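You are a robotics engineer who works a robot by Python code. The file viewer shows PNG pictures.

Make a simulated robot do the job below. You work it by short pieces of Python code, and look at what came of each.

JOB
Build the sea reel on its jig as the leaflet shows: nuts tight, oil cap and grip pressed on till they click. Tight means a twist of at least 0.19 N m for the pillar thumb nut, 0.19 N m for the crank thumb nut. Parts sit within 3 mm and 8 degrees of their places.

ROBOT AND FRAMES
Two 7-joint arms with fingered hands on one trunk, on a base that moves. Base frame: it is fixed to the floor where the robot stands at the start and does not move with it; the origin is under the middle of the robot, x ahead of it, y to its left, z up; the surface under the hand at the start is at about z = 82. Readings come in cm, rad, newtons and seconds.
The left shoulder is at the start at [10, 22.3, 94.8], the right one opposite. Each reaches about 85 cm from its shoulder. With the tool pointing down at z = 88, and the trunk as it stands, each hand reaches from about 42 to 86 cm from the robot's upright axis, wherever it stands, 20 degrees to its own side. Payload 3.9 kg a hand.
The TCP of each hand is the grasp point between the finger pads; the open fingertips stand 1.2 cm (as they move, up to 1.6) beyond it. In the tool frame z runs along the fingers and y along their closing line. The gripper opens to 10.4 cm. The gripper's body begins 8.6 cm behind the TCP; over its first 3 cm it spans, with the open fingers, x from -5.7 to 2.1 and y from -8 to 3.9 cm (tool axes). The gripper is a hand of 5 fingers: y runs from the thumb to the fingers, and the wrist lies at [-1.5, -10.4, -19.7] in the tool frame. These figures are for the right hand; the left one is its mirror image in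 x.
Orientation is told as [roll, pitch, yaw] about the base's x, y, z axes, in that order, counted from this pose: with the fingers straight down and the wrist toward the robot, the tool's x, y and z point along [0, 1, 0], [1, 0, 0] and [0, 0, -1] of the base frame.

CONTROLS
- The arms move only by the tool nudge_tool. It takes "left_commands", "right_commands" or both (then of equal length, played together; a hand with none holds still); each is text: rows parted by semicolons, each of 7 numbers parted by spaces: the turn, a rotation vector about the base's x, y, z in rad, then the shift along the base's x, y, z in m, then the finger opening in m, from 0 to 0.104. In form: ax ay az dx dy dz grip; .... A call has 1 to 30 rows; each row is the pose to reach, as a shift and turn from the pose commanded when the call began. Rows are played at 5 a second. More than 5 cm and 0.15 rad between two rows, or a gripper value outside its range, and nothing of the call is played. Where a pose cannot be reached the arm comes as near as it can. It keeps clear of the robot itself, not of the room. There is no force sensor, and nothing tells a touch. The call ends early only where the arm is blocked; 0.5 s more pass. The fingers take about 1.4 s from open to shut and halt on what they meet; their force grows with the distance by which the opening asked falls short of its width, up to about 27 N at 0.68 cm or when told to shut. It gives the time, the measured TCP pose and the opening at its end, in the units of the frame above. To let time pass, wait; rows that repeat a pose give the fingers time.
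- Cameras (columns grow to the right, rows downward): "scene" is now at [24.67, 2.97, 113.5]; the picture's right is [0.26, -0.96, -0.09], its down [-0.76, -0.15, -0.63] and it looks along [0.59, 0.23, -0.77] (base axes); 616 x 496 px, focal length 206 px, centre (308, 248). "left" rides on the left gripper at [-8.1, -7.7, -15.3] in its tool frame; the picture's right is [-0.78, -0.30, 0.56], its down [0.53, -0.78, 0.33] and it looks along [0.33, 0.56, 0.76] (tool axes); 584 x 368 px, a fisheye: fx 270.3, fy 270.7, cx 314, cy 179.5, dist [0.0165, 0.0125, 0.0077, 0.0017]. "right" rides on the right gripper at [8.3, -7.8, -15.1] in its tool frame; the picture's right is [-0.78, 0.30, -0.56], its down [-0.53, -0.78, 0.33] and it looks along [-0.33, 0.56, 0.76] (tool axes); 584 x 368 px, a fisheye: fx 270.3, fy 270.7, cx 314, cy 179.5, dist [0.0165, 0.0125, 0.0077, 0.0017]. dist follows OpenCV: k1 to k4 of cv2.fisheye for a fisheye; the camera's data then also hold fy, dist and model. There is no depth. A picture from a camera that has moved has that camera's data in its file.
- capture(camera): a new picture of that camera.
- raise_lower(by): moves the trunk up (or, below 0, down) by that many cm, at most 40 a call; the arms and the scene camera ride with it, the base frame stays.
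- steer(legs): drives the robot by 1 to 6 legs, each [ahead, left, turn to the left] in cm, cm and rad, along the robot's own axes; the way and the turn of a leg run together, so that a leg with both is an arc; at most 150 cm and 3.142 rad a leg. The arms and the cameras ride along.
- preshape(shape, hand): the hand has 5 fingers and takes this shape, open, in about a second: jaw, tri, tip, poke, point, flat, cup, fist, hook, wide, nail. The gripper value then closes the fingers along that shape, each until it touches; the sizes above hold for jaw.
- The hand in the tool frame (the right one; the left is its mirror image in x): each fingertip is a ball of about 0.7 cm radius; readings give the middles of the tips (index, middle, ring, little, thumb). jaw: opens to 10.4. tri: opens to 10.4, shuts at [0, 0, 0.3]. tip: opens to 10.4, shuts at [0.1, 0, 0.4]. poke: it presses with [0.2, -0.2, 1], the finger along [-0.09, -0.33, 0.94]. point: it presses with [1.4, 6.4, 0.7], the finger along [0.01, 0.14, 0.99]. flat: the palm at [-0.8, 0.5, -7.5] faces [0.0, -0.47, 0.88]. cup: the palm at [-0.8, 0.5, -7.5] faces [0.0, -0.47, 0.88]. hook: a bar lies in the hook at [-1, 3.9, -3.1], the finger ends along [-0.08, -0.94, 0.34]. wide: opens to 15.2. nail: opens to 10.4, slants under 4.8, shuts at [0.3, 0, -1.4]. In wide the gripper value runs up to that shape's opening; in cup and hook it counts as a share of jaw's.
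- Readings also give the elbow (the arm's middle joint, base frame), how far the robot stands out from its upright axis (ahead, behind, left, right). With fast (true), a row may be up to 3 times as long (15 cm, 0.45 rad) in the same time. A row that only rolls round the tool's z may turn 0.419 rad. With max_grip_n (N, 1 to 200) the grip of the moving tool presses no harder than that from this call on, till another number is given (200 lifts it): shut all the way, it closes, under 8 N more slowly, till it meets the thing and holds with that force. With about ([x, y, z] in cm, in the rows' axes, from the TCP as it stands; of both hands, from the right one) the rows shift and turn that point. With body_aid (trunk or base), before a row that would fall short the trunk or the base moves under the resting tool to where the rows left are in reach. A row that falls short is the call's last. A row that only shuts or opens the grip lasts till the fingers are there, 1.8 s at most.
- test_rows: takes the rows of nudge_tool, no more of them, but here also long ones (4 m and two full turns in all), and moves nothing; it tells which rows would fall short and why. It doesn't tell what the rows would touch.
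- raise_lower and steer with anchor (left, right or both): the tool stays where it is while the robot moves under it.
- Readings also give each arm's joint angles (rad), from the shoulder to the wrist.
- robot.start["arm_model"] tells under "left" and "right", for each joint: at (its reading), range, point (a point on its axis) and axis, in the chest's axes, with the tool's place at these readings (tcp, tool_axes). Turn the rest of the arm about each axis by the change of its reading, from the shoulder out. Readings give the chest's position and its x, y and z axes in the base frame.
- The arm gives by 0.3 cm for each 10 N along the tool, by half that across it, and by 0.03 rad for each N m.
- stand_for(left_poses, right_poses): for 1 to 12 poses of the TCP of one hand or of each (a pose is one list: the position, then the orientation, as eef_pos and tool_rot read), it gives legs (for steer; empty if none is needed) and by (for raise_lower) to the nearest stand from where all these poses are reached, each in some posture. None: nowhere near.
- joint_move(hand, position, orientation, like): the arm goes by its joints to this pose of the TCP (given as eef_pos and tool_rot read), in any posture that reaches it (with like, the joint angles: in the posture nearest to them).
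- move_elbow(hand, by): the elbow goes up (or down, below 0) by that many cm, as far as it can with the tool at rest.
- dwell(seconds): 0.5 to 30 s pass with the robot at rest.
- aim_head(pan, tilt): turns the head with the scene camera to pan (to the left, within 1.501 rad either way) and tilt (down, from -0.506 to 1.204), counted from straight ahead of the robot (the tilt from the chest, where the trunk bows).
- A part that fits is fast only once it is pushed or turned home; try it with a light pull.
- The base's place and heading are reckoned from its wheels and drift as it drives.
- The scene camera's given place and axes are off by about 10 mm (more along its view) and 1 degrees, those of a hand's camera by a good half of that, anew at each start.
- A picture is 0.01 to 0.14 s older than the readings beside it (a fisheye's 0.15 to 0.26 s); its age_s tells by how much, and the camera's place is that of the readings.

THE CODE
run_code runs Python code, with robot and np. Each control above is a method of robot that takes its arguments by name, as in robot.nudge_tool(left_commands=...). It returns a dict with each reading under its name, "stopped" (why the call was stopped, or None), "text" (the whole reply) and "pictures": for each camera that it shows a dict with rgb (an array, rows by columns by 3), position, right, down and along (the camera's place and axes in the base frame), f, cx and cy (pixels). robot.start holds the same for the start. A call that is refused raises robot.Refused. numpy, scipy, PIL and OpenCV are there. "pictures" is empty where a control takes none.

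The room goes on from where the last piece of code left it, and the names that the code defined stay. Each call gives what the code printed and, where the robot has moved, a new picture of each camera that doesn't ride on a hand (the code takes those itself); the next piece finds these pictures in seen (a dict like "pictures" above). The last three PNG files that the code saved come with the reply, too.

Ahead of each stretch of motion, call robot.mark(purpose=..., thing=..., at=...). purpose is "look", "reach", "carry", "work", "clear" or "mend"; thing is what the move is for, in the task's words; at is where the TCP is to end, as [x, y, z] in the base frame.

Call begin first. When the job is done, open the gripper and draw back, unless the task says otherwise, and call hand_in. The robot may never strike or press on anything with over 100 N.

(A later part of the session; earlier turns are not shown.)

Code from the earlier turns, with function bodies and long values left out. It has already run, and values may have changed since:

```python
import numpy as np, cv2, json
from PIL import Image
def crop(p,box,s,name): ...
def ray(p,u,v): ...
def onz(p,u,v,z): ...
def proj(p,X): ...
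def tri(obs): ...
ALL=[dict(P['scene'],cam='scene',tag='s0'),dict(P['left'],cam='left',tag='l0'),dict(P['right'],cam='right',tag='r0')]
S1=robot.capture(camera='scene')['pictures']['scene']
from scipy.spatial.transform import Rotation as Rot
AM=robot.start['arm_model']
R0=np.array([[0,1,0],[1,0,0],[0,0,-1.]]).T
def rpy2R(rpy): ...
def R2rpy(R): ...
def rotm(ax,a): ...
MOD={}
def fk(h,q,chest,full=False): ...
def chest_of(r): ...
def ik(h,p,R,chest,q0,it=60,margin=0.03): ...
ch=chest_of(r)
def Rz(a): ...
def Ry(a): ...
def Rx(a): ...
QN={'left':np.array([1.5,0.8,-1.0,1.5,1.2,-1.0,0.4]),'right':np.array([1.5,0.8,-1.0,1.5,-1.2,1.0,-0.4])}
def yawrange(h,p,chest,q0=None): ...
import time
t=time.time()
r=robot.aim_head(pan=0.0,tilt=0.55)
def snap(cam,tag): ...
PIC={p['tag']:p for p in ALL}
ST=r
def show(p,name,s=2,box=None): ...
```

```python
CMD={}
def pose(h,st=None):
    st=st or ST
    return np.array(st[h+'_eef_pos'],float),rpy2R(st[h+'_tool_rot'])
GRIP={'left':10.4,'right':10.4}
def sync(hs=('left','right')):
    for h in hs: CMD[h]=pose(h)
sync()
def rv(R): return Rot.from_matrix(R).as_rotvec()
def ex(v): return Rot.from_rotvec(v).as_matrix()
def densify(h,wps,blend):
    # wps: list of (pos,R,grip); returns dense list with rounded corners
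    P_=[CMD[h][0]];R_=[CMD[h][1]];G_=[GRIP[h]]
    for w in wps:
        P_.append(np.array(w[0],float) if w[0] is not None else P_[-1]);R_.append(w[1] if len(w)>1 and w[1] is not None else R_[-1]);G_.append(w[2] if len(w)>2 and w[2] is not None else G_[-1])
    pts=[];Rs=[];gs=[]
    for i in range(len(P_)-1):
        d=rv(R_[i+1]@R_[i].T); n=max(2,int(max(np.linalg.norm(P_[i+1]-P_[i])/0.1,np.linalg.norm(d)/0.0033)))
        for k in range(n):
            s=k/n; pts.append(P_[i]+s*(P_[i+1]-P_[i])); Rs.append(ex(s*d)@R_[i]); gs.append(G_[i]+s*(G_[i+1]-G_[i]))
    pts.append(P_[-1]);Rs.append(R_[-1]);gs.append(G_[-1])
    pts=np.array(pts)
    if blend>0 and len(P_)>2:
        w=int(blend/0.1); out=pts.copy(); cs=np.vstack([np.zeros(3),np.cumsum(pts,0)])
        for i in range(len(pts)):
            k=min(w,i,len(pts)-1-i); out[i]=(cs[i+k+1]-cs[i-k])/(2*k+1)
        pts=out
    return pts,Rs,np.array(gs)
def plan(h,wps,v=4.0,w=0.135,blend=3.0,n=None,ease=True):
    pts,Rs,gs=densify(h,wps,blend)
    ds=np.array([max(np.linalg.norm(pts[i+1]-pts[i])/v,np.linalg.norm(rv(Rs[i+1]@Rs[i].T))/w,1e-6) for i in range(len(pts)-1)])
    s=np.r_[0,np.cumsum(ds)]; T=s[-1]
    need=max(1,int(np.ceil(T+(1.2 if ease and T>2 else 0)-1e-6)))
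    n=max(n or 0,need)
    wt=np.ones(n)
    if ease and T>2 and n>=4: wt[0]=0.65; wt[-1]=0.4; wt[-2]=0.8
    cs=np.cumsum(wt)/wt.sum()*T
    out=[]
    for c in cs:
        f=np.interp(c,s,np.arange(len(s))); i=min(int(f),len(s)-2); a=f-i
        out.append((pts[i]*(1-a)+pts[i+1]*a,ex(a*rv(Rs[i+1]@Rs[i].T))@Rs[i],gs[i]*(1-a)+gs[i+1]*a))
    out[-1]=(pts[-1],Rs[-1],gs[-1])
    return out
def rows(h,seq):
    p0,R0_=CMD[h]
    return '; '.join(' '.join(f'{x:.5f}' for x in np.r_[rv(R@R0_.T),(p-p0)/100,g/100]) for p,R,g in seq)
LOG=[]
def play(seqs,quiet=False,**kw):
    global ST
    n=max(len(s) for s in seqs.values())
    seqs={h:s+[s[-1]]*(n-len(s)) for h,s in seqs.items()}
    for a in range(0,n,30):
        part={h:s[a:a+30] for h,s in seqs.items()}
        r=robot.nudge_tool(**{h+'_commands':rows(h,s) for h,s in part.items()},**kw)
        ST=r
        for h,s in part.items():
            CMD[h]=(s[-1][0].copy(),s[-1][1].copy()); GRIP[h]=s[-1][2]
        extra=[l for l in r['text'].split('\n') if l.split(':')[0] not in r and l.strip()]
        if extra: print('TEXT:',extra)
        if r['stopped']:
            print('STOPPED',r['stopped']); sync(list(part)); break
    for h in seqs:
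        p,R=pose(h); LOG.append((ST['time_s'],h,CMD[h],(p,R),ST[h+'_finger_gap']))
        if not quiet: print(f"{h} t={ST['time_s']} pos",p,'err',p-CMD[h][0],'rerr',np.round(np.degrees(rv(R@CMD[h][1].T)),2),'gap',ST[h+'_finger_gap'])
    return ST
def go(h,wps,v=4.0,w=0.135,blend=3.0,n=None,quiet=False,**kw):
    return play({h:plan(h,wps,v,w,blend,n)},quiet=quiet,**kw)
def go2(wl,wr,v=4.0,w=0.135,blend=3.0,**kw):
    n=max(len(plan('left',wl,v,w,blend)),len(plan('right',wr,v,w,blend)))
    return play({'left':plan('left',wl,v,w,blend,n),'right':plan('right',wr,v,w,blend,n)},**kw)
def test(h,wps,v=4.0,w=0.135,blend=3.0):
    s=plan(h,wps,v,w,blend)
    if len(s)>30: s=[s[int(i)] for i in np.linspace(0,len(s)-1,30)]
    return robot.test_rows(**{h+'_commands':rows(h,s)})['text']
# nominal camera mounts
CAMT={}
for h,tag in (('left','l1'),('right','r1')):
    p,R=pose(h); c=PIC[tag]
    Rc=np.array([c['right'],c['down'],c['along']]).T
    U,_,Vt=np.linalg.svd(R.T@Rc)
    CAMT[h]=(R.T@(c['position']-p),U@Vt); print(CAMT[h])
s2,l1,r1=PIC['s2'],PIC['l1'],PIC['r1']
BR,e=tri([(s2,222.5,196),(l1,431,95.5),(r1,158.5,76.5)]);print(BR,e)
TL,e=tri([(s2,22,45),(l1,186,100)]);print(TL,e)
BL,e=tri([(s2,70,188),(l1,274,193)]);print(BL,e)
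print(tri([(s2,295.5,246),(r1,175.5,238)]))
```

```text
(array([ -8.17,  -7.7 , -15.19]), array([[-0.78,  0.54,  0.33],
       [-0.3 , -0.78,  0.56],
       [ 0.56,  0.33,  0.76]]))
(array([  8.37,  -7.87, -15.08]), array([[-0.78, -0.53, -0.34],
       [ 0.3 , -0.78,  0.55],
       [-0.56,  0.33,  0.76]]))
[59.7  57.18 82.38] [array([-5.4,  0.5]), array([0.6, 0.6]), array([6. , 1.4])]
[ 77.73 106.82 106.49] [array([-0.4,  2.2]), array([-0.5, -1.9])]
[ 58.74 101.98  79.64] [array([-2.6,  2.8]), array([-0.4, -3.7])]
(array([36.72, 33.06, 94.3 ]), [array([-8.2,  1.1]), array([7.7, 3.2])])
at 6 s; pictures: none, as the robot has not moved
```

```python
LBR=np.array([60,57.5,81.5]);LBL=np.array([57.7,100,81.5]);LUP=np.array([19,2.5,25.5])
ln=np.cross(LBR-LBL,LUP); ln/=np.linalg.norm(ln); print(ln)
def leafpt(a,b): return LBL+a*(LBR-LBL)+b*LUP
def camray_tool(h,u,v):
    c=dict(PIC['l1']); Rc=CAMT[h][1]; c.update(right=Rc[:,0],down=Rc[:,1],along=Rc[:,2]); return ray(c,u,v)
def align(a,b):
    v=np.cross(a,b); s=np.linalg.norm(v); return ex(v/s*np.arctan2(s,a@b)) if s>1e-9 else np.eye(3)
TIPS={'left':np.array(ST['left_fingertips']),'right':np.array(ST['right_fingertips'])}
def lookpose(h,X,dirn,dist,uv,roll):
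    dt=camray_tool(h,*uv); Rb=rpy2R([0,0,0])
    R=rotm(dirn,roll)@align(Rb@dt,dirn)@Rb
    return X-dirn*dist-R@CAMT[h][0],R
chest=chest_of(ST)
for (a,b) in [(0.35,0.6),(0.7,0.6),(0.7,0.25)]:
  for dirn in (-ln,(-ln+np.array([0,0.25,0]))/np.linalg.norm(-ln+np.array([0,0.25,0]))):
    for roll in (-0.8,-0.4,0,0.4):
        p,R=lookpose('left',leafpt(a,b),dirn,26,(420,140),roll)
        q,e=ik('left',p,R,chest,ST['left_joint angles'])
        cl=min((p+R@t-LBL)@ln for t in TIPS['left'])
        print(a,b,roll,p,R2rpy(R),'ikerr %.2f'%e,'clear %.1f'%cl,q)
```

```text
[-0.8  -0.04  0.6 ]
0.35 0.6 -0.8 [57.57 91.87 96.74] [-0.55 -0.17  0.74] ikerr 0.01 clear 6.3 [ 2.24  1.02 -1.59  0.72  1.75 -0.96  0.37]
0.35 0.6 -0.4 [59.16 94.32 99.04] [-0.27 -0.33  0.43] ikerr 0.42 clear 6.3 [ 2.26  0.69 -1.46  0.06  1.87 -1.06 -0.43]
0.35 0.6 0 [ 61.24  95.49 101.89] [ 0.07 -0.4   0.07] ikerr 3.47 clear 6.3 [ 2.28  0.86 -1.58  0.46  1.93 -0.95 -0.61]
0.35 0.6 0.4 [ 63.48  95.19 104.85] [ 0.41 -0.34 -0.3 ] ikerr 5.26 clear 6.3 [ 2.28  0.82 -1.49  0.46  1.88 -0.98 -0.98]
0.35 0.6 -0.8 [56.89 89.7  97.62] [-0.42 -0.3   0.88] ikerr 0.00 clear 8.3 [ 2.32  1.12 -1.67  1.15  1.26 -0.94  0.88]
0.35 0.6 -0.4 [ 58.11  91.92 100.33] [-0.09 -0.41  0.53] ikerr 0.00 clear 8.5 [ 2.32  1.02 -1.62  0.92  1.36 -0.91  0.3 ]
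0.35 0.6 0 [ 60.04  92.88 103.37] [ 0.27 -0.41  0.15] ikerr 0.00 clear 8.3 [ 2.33  0.86 -1.55  0.64  1.46 -0.92 -0.29]
0.35 0.6 0.4 [ 62.36  92.42 106.24] [ 0.59 -0.29 -0.19] ikerr 0.02 clear 7.7 [ 2.35  0.57 -1.45  0.13  1.58 -0.96 -1.  ]
0.7 0.6 -0.8 [58.38 76.99 96.74] [-0.55 -0.17  0.74] ikerr 0.00 clear 6.3 [ 2.31  1.12 -1.66  1.38  1.38 -0.97  1.05]
0.7 0.6 -0.4 [59.97 79.44 99.04] [-0.27 -0.33  0.43] ikerr 0.00 clear 6.3 [ 2.3   1.04 -1.61  1.19  1.46 -0.95  0.5 ]
0.7 0.6 0 [ 62.05  80.61 101.89] [ 0.07 -0.4   0.07] ikerr 0.00 clear 6.3 [ 2.31  0.92 -1.55  0.98  1.55 -0.96 -0.04]
0.7 0.6 0.4 [ 64.28  80.32 104.85] [ 0.41 -0.34 -0.3 ] ikerr 0.01 clear 6.3 [ 2.32  0.78 -1.49  0.78  1.62 -1.   -0.55]
0.7 0.6 -0.8 [57.69 74.82 97.62] [-0.42 -0.3   0.88] ikerr 0.00 clear 8.3 [ 2.36  1.08 -1.7   1.58  1.03 -1.16  1.37]
0.7 0.6 -0.4 [ 58.92  77.04 100.33] [-0.09 -0.41  0.53] ikerr 0.00 clear 8.5 [ 2.37  1.02 -1.67  1.43  1.08 -1.1   0.86]
0.7 0.6 0 [ 60.84  78.   103.37] [ 0.27 -0.41  0.15] ikerr 0.01 clear 8.3 [ 2.38  0.93 -1.63  1.25  1.16 -1.06  0.35]
0.7 0.6 0.4 [ 63.16  77.54 106.24] [ 0.59 -0.29 -0.19] ikerr 0.00 clear 7.7 [ 2.39  0.81 -1.6   1.08  1.24 -1.04 -0.14]
0.7 0.25 -0.8 [51.73 76.12 87.82] [-0.55 -0.17  0.74] ikerr 0.00 clear 6.3 [ 2.26  1.39 -1.78  1.75  1.21 -0.84  1.24]
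0.7 0.25 -0.4 [53.32 78.57 90.12] [-0.27 -0.33  0.43] ikerr 0.00 clear 6.3 [ 2.27  1.33 -1.73  1.61  1.31 -0.81  0.71]
0.7 0.25 0 [55.4  79.74 92.97] [ 0.07 -0.4   0.07] ikerr 0.00 clear 6.3 [ 2.27  1.24 -1.68  1.48  1.42 -0.81  0.21]
0.7 0.25 0.4 [57.63 79.44 95.92] [ 0.41 -0.34 -0.3 ] ikerr 0.00 clear 6.3 [ 2.27  1.15 -1.62  1.38  1.5  -0.84 -0.25]
0.7 0.25 -0.8 [51.04 73.95 88.69] [-0.42 -0.3   0.88] ikerr 0.00 clear 8.3 [ 2.29  1.32 -1.79  1.94  0.85 -1.12  1.57]
0.7 0.25 -0.4 [52.27 76.17 91.41] [-0.09 -0.41  0.53] ikerr 0.00 clear 8.5 [ 2.32  1.29 -1.75  1.83  0.91 -1.06  1.07]
0.7 0.25 0 [54.19 77.13 94.44] [ 0.27 -0.41  0.15] ikerr 0.00 clear 8.3 [ 2.33  1.21 -1.71  1.71  0.99 -1.03  0.59]
0.7 0.25 0.4 [56.51 76.67 97.31] [ 0.59 -0.29 -0.19] ikerr 0.01 clear 7.7 [ 2.34  1.11 -1.68  1.6   1.07 -1.02  0.14]
at 6 s; pictures: none, as the robot has not moved
```

```python
def unit(v): v=np.array(v,float); return v/np.linalg.norm(v)
d1=unit(-ln+np.array([0,0.25,0]))
p,R=lookpose('left',leafpt(0.36,0.62),d1,26,(420,140),-0.45)
print(p,test('left',[(p,R)]))
robot.mark(purpose='look',thing='leaflet',at=list(p))
go('left',[(p,R)])
show(snap('left','l2'),'a.png',3)
```

```text
[ 58.32  91.33 100.48] every row is in reach
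left fingertips at the last pose, as now bent (base frame): [[63.1, 93.6, 102.6], [62.4, 95.1, 102.4], [61.5, 96.6, 102.6], [59.8, 97.6, 104.0], [53.8, 88.3, 98.0]]
left t=9.1 pos [ 58.32  91.25 100.67] err [ 0.   -0.08  0.19] rerr [ 0.14  0.01 -0.11] gap 10.35
at 9 s; pictures: scene, a.png
```

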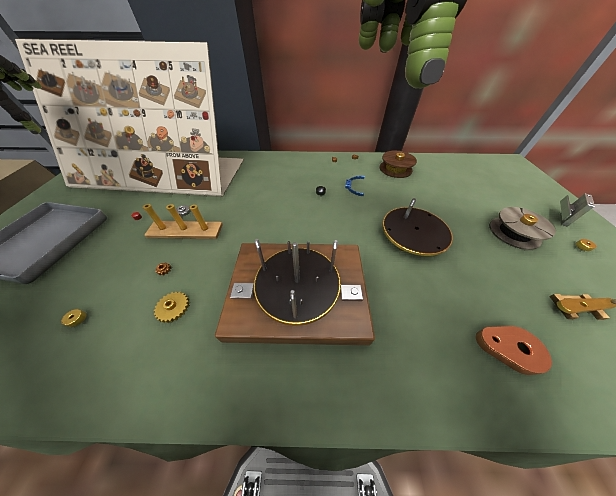

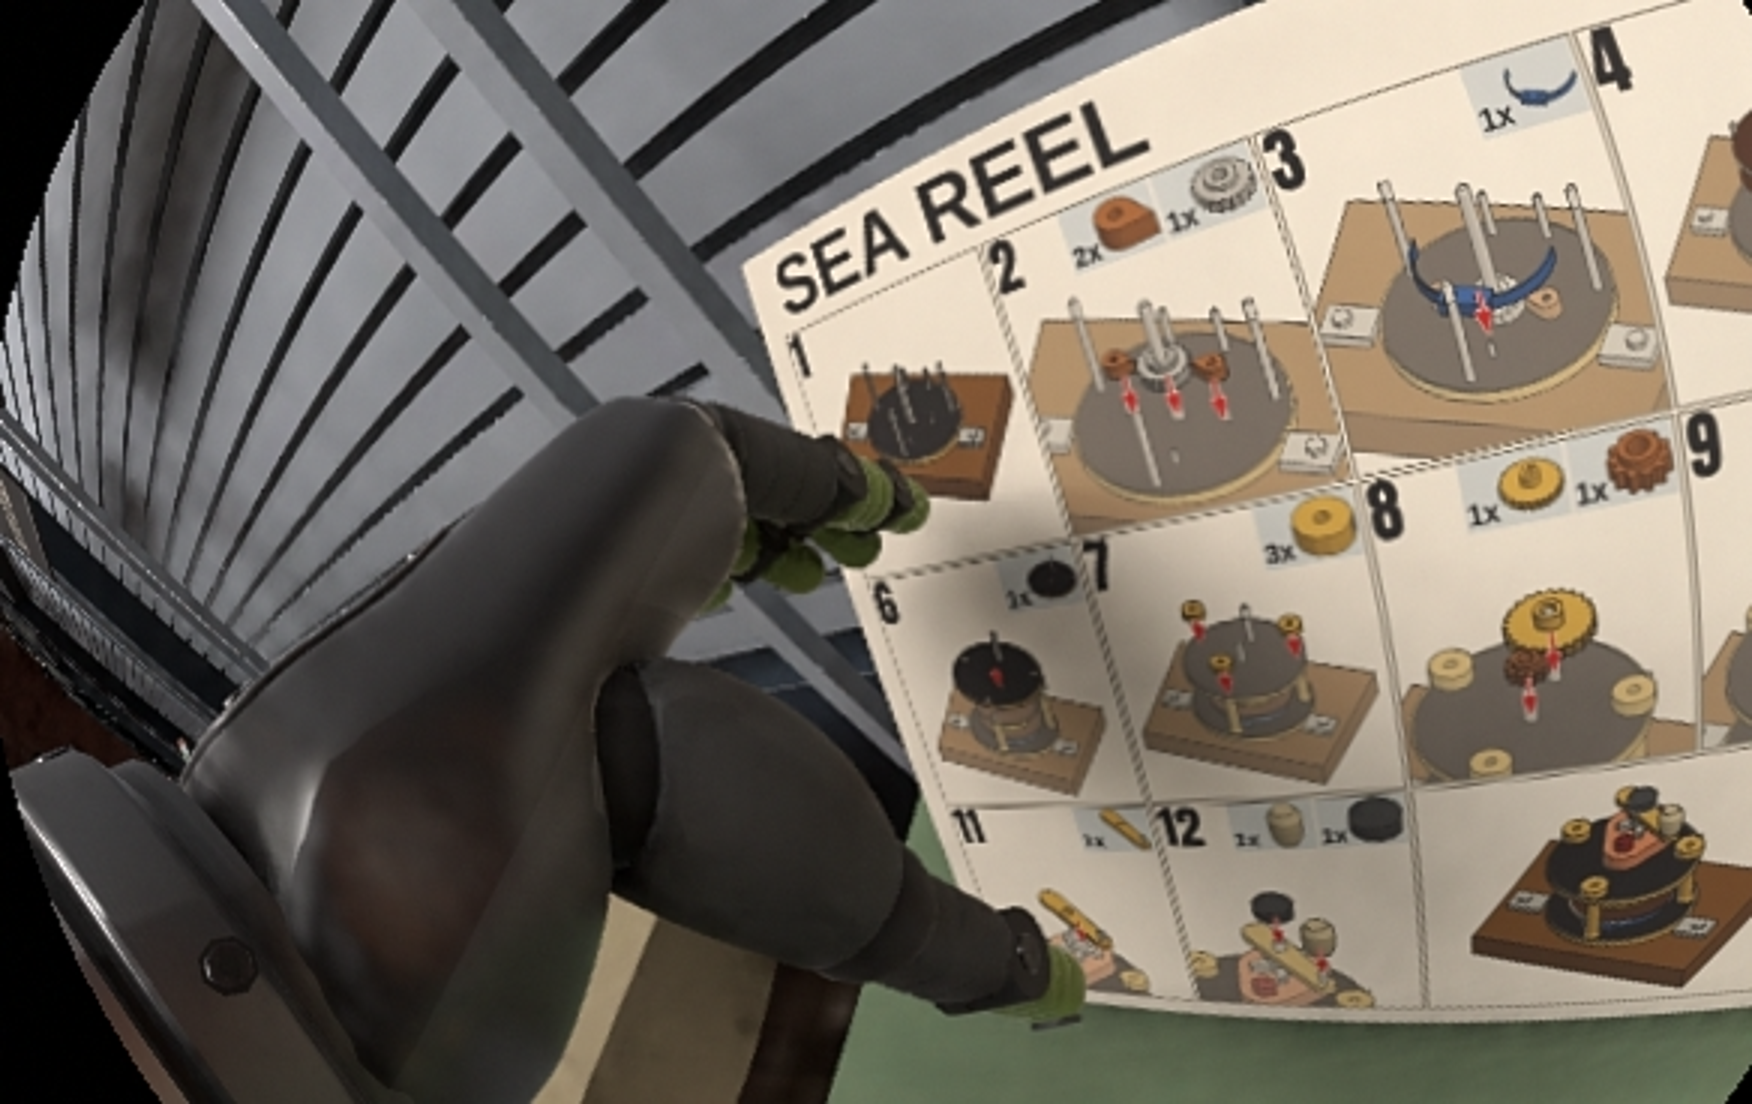

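```python
show(PIC['l2'],'a.png',7,(330,10,560,180))
p,R=lookpose('left',leafpt(0.74,0.52),d1,25,(420,140),-0.45)
print(p,test('left',[(p,R)]))
robot.mark(purpose='look',thing='leaflet',at=list(p))
go('left',[(p,R)])
show(snap('left','l3'),'b.png',3)
```

```text
[58.06 75.21 97.35] every row is in reach
left fingertips at the last pose, as now bent (base frame): [[62.9, 77.5, 99.5], [62.2, 79.0, 99.2], [61.2, 80.5, 99.4], [59.5, 81.5, 100.9], [53.5, 72.2, 94.9]]
left t=10.7 pos [57.91 75.16 97.56] err [-0.15 -0.05  0.21] rerr [ 0.2  -0.08  0.11] gap 10.35
at 11 s; pictures: scene, a.png, b.png
```

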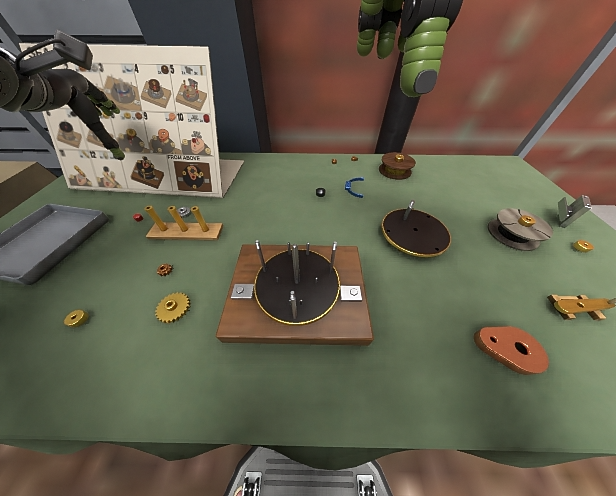

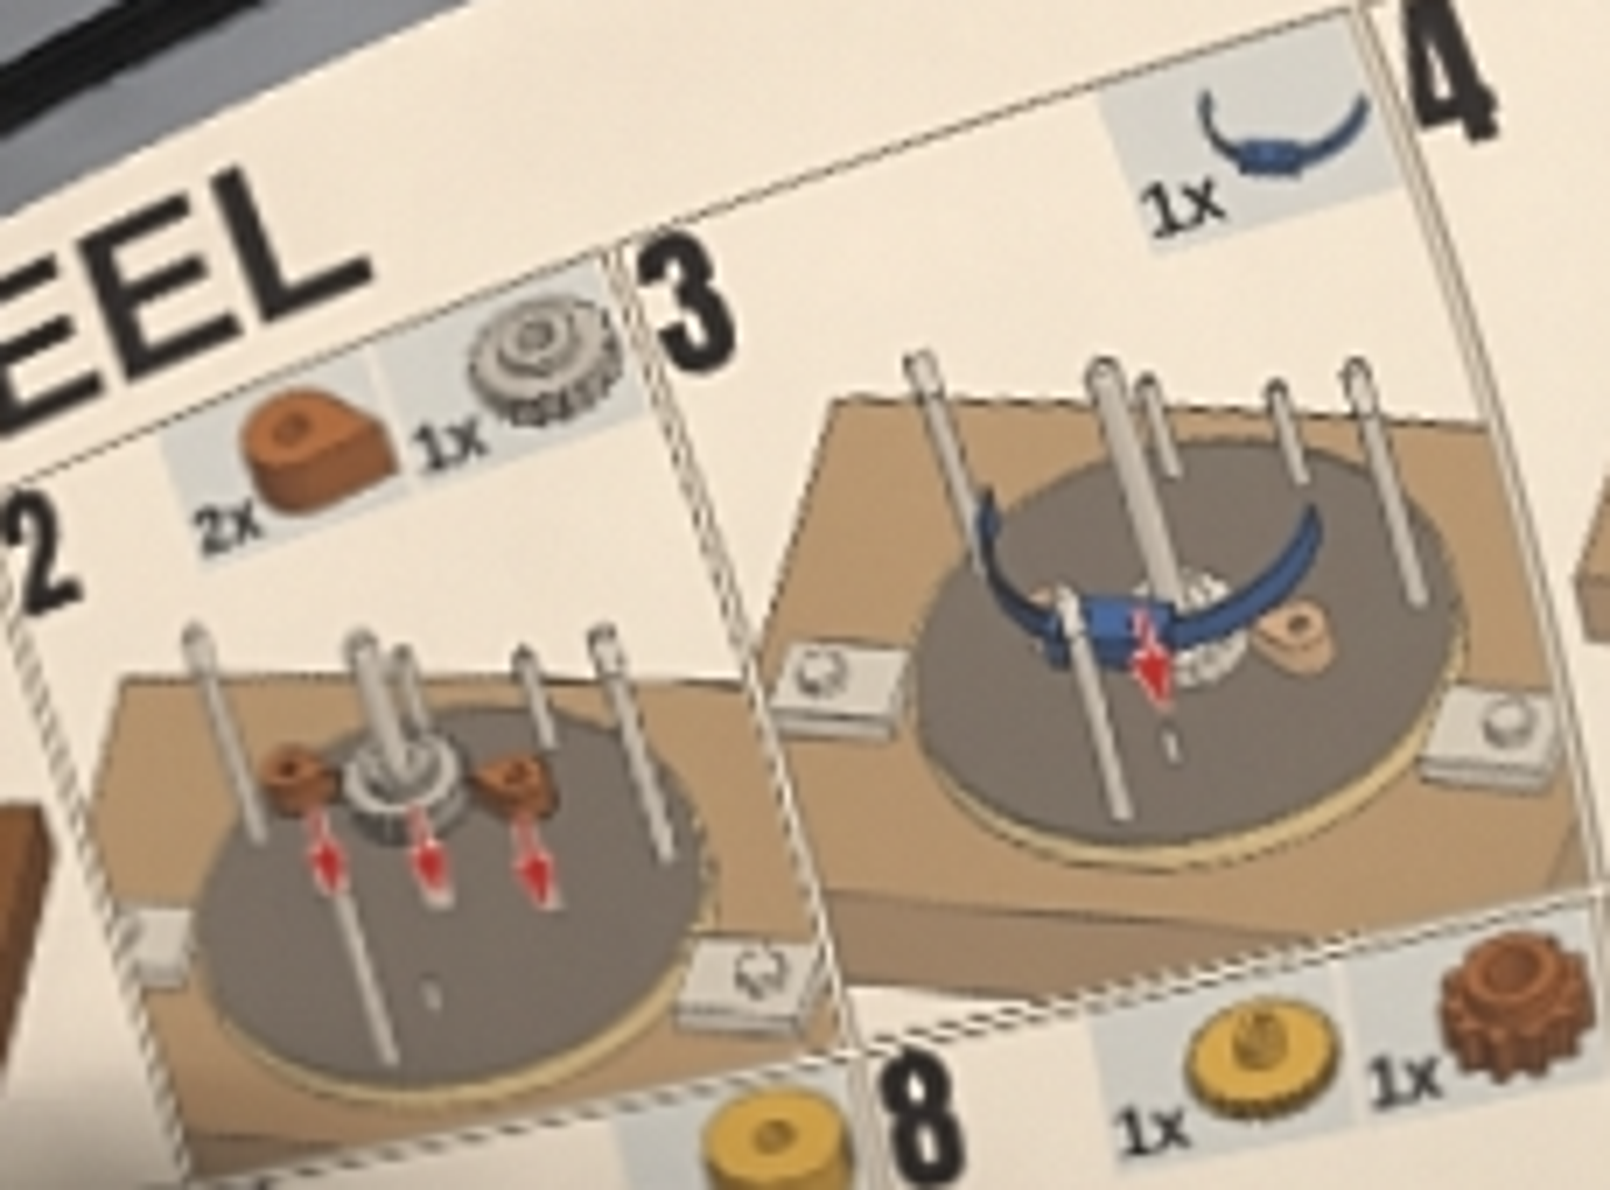

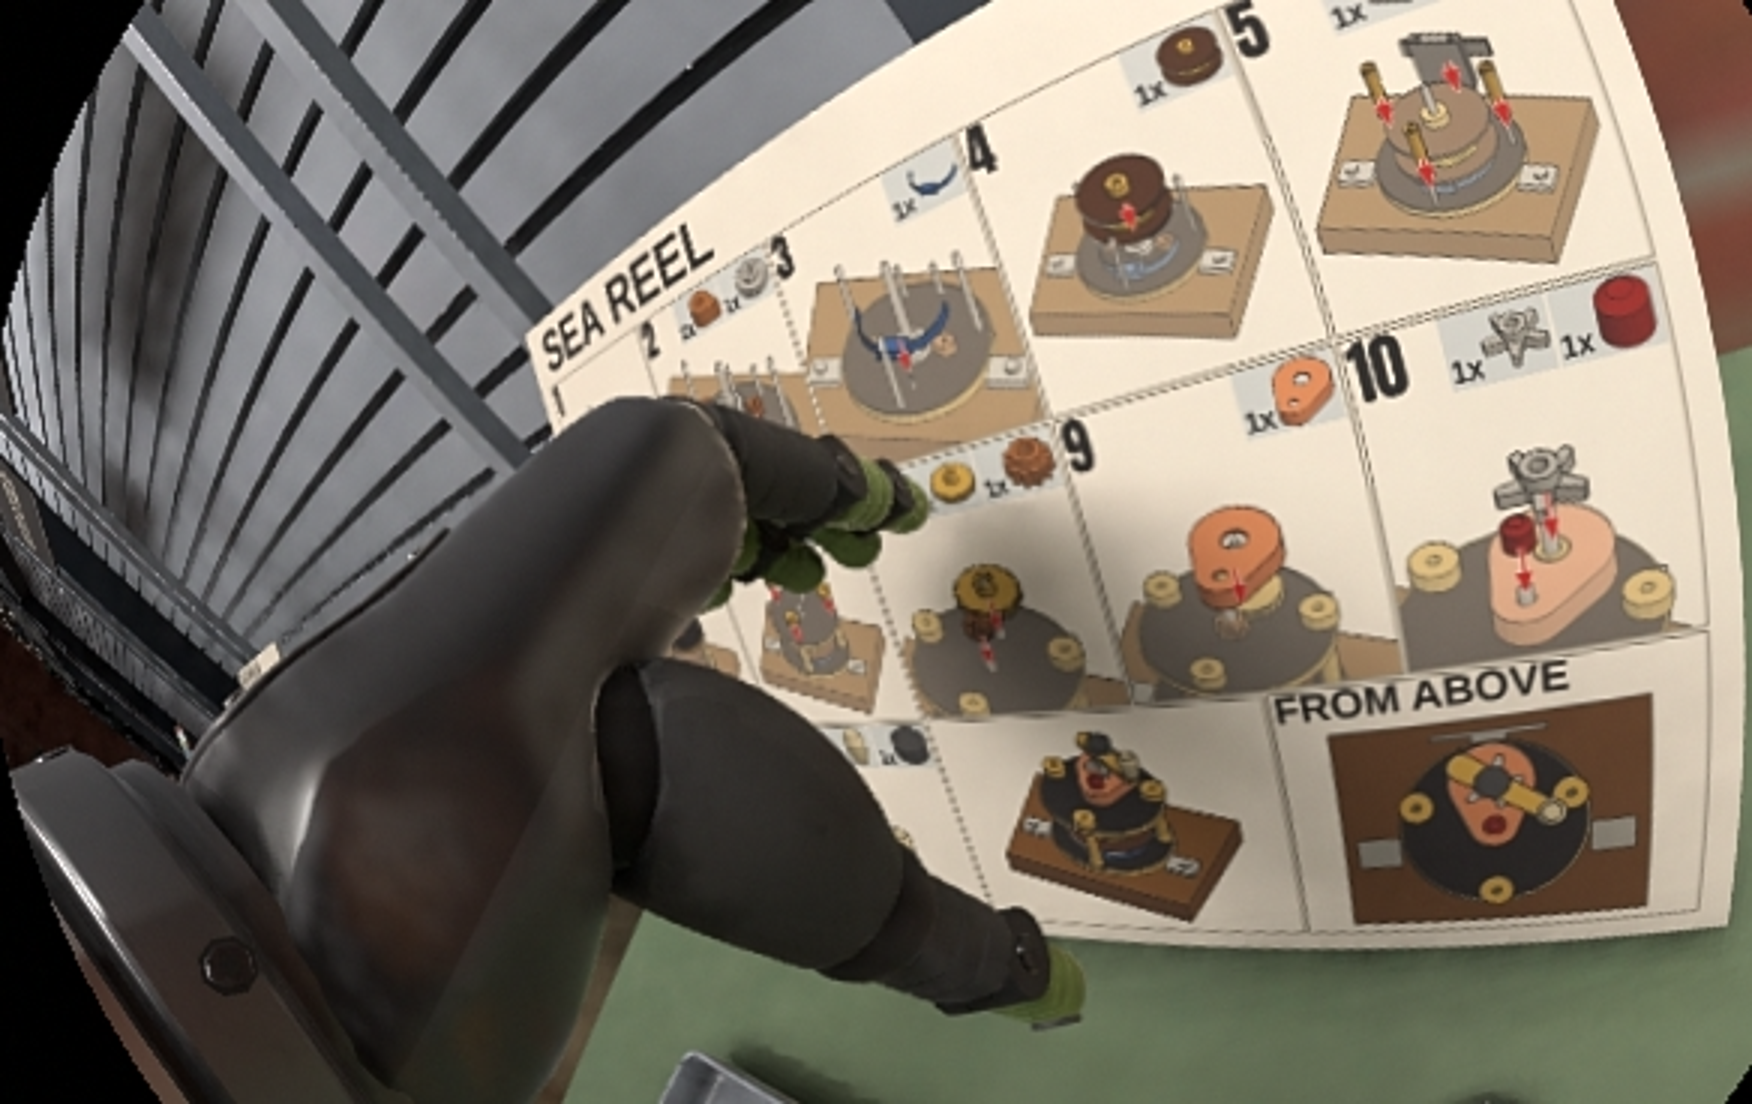

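```python
def rectify(p,O,ex_,ey_,W,H,s):
    xs=(np.arange(int(W*s))+0.5)/s; ys=(np.arange(int(H*s))+0.5)/s
    X=O+xs[None,:,None]*ex_+ys[:,None,None]*ey_
    uv=proj(p,X.reshape(-1,3)).reshape(len(ys),len(xs),2).astype(np.float32)
    return cv2.remap(p['rgb'],uv[...,0],uv[...,1],cv2.INTER_CUBIC)
lx=unit(LBR-LBL); ly=-unit(np.cross(ln,lx)); 
if ly[2]>0: ly=-ly
O=LBL-ly*33
Image.fromarray(rectify(PIC['l2'],O+lx*6+ly*2,lx,ly,22,13,70)).save('a.png')
Image.fromarray(rectify(PIC['l3'],O+lx*22+ly*2,lx,ly,24,33,45)).save('b.png')
Image.fromarray(rectify(PIC['l2'],O+lx*(-2)+ly*12,lx,ly,30,23,50)).save('c.png')
```

```text
at 11 s; pictures: a.png, b.png, c.png
```

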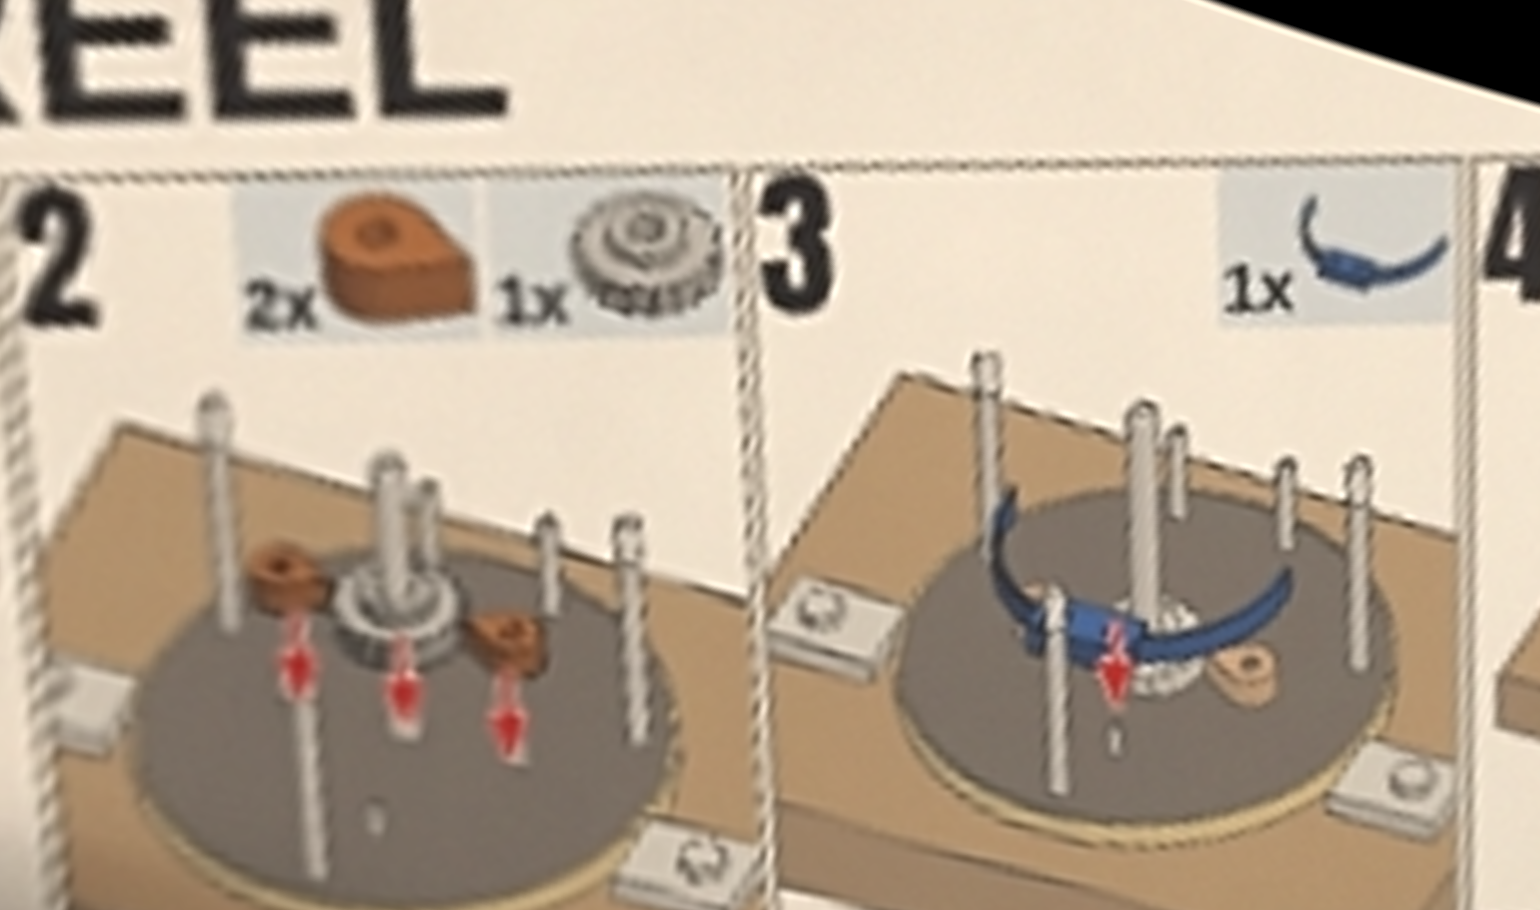

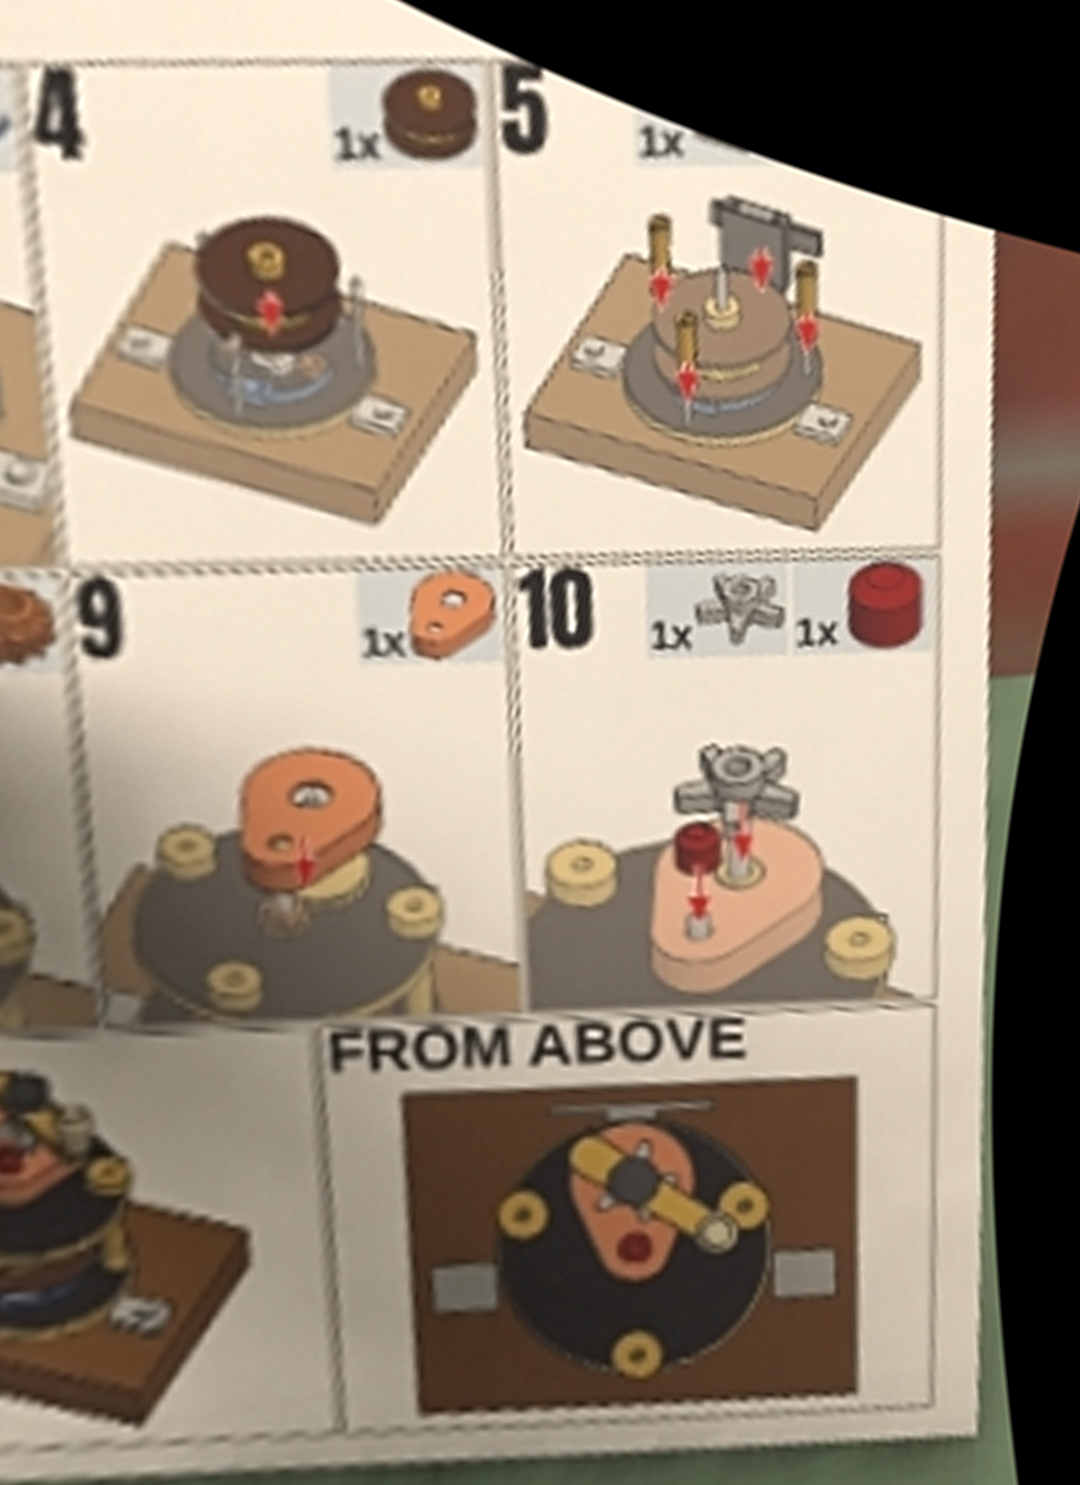

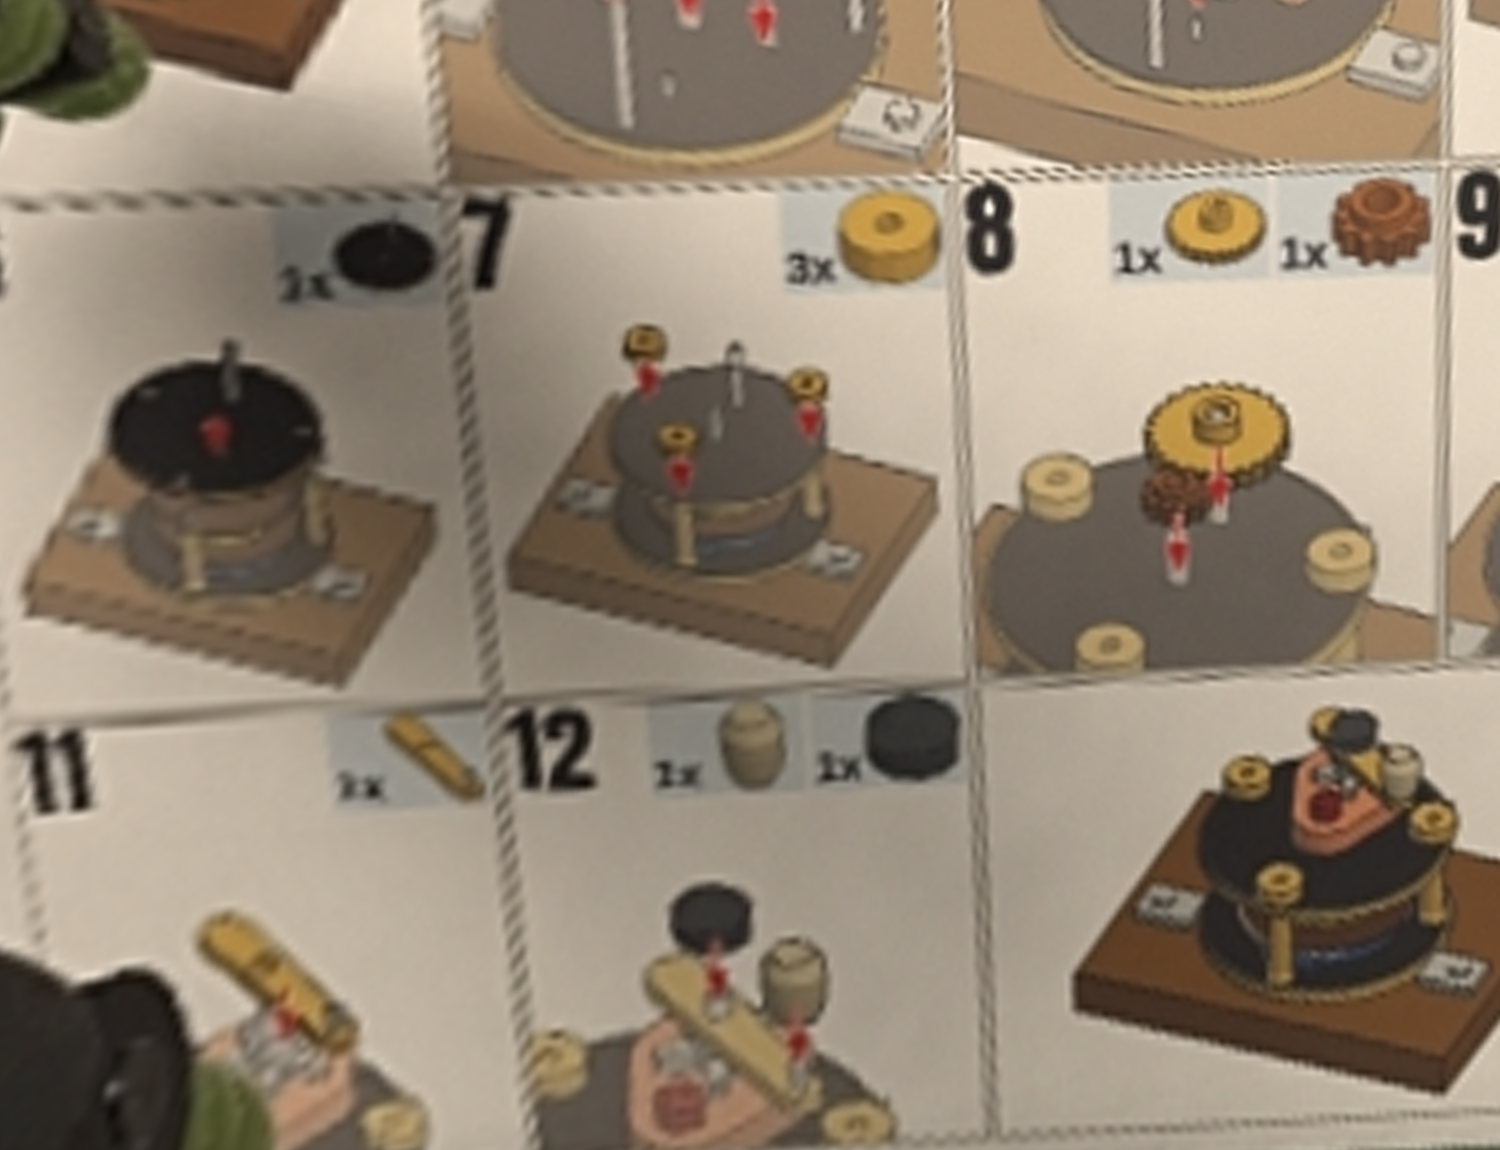

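```python
robot.mark(purpose='reach',thing='ratchet wheel',at=[51,63,95])
wl=[((51,63.5,96),rpy2R([0,0,-1.3]),5.0)]
wr=[((41,15,98),rpy2R([0,0,0.8]),3.0)]
print(test('left',wl)); print(test('right',wr))
ST=robot.preshape(shape='tip',hand='left'); print(ST['left_fingertips'],ST['left_finger_gap'],ST['left_eef_pos'])
ST=robot.preshape(shape='nail',hand='right'); print(ST['right_fingertips'],ST['right_finger_gap'],ST['right_eef_pos'])
go2(wl,wr)
print(ST['text'])
show(snap('scene','s4'),'a.png',2);show(snap('left','l4'),'b.png',3);show(snap('right','r4'),'c.png',3)
```

```text
every row is in reach
left fingertips at the last pose, as now bent (base frame): [[51.9, 57.6, 95.8], [53.6, 58.0, 95.7], [55.2, 58.4, 96.1], [56.6, 59.0, 98.0], [49.4, 69.1, 95.9]]
every row is in reach
right fingertips at the last pose, as now bent (base frame): [[44.5, 19.4, 97.9], [45.7, 18.3, 97.8], [47.0, 17.1, 98.2], [47.9, 15.9, 100.1], [36.7, 10.6, 98.0]]
[[-0.04, 5.83, 0.2], [0.97, -0.38, -4.6], [2.5, -0.7, -5.33], [3.56, -0.88, -5.78], [0.01, -5.87, 0.3]] 10.33 [57.93, 75.16, 97.54]
[[0.0, 5.73, 0.29], [-0.87, -0.23, -4.57], [-2.46, -0.65, -5.33], [-3.66, -0.85, -5.63], [0.02, -5.82, 0.21]] 10.34 [39.82, 26.78, 112.48]
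left t=17.1 pos [50.99 63.31 96.04] err [-0.01 -0.19  0.04] rerr [-0.24 -0.01 -0.29] gap 5.02
right t=17.1 pos [40.85 14.8  98.11] err [-0.15 -0.2   0.11] rerr [-0.24  0.08  0.  ] gap 2.98
time_s: 17.1
left_eef_pos: [50.99, 63.31, 96.04]
left_tool_rot: [-0.001, -0.004, -1.305]
left_finger_gap: 5.02
left_shape: tip
left_fingertips: [[-0.06, 3.2, 0.43], [0.98, -0.39, -4.69], [2.5, -0.73, -5.51], [3.7, -0.82, -6.22], [-0.01, -3.27, 0.3]]
left_joint angles: [2.206, 0.773, -1.381, 0.948, 2.149, -1.773, -1.072]
left_elbow: [22.13, 72.31, 102.86]
right_eef_pos: [40.85, 14.8, 98.11]
right_tool_rot: [-0.002, 0.004, 0.8]
right_finger_gap: 2.98
right_shape: nail
right_fingertips: [[0.19, 2.18, -1.28], [-0.8, -0.44, -4.63], [-2.56, -0.69, -5.51], [-3.6, -0.79, -6.22], [0.2, -2.28, -1.48]]
right_joint angles: [2.304, 0.997, -1.157, 2.129, -1.321, 1.532, -2.524]
right_elbow: [30.91, -19.74, 103.08]
left joints allow a turn about the tool's z of: [0.349, -3.491]
right joints allow a turn about the tool's z of: [4.014, -0.349]
trunk travel left (down, up): [-9.0, 30.2]
robot x, y, heading: [-3.55, 23.61, 0.166]
stands out: [66.9, 44.9, 50.6, 56.0]
chest position: [2.63, 24.81, 95.89]
chest axes: [[0.9345, 0.1539, -0.3208], [-0.1626, 0.9867, -0.0003], [0.3165, 0.0525, 0.9471]]
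head pan, tilt: [-0.002, 0.55]
at 17 s; pictures: scene, a.png, b.png, c.png
```

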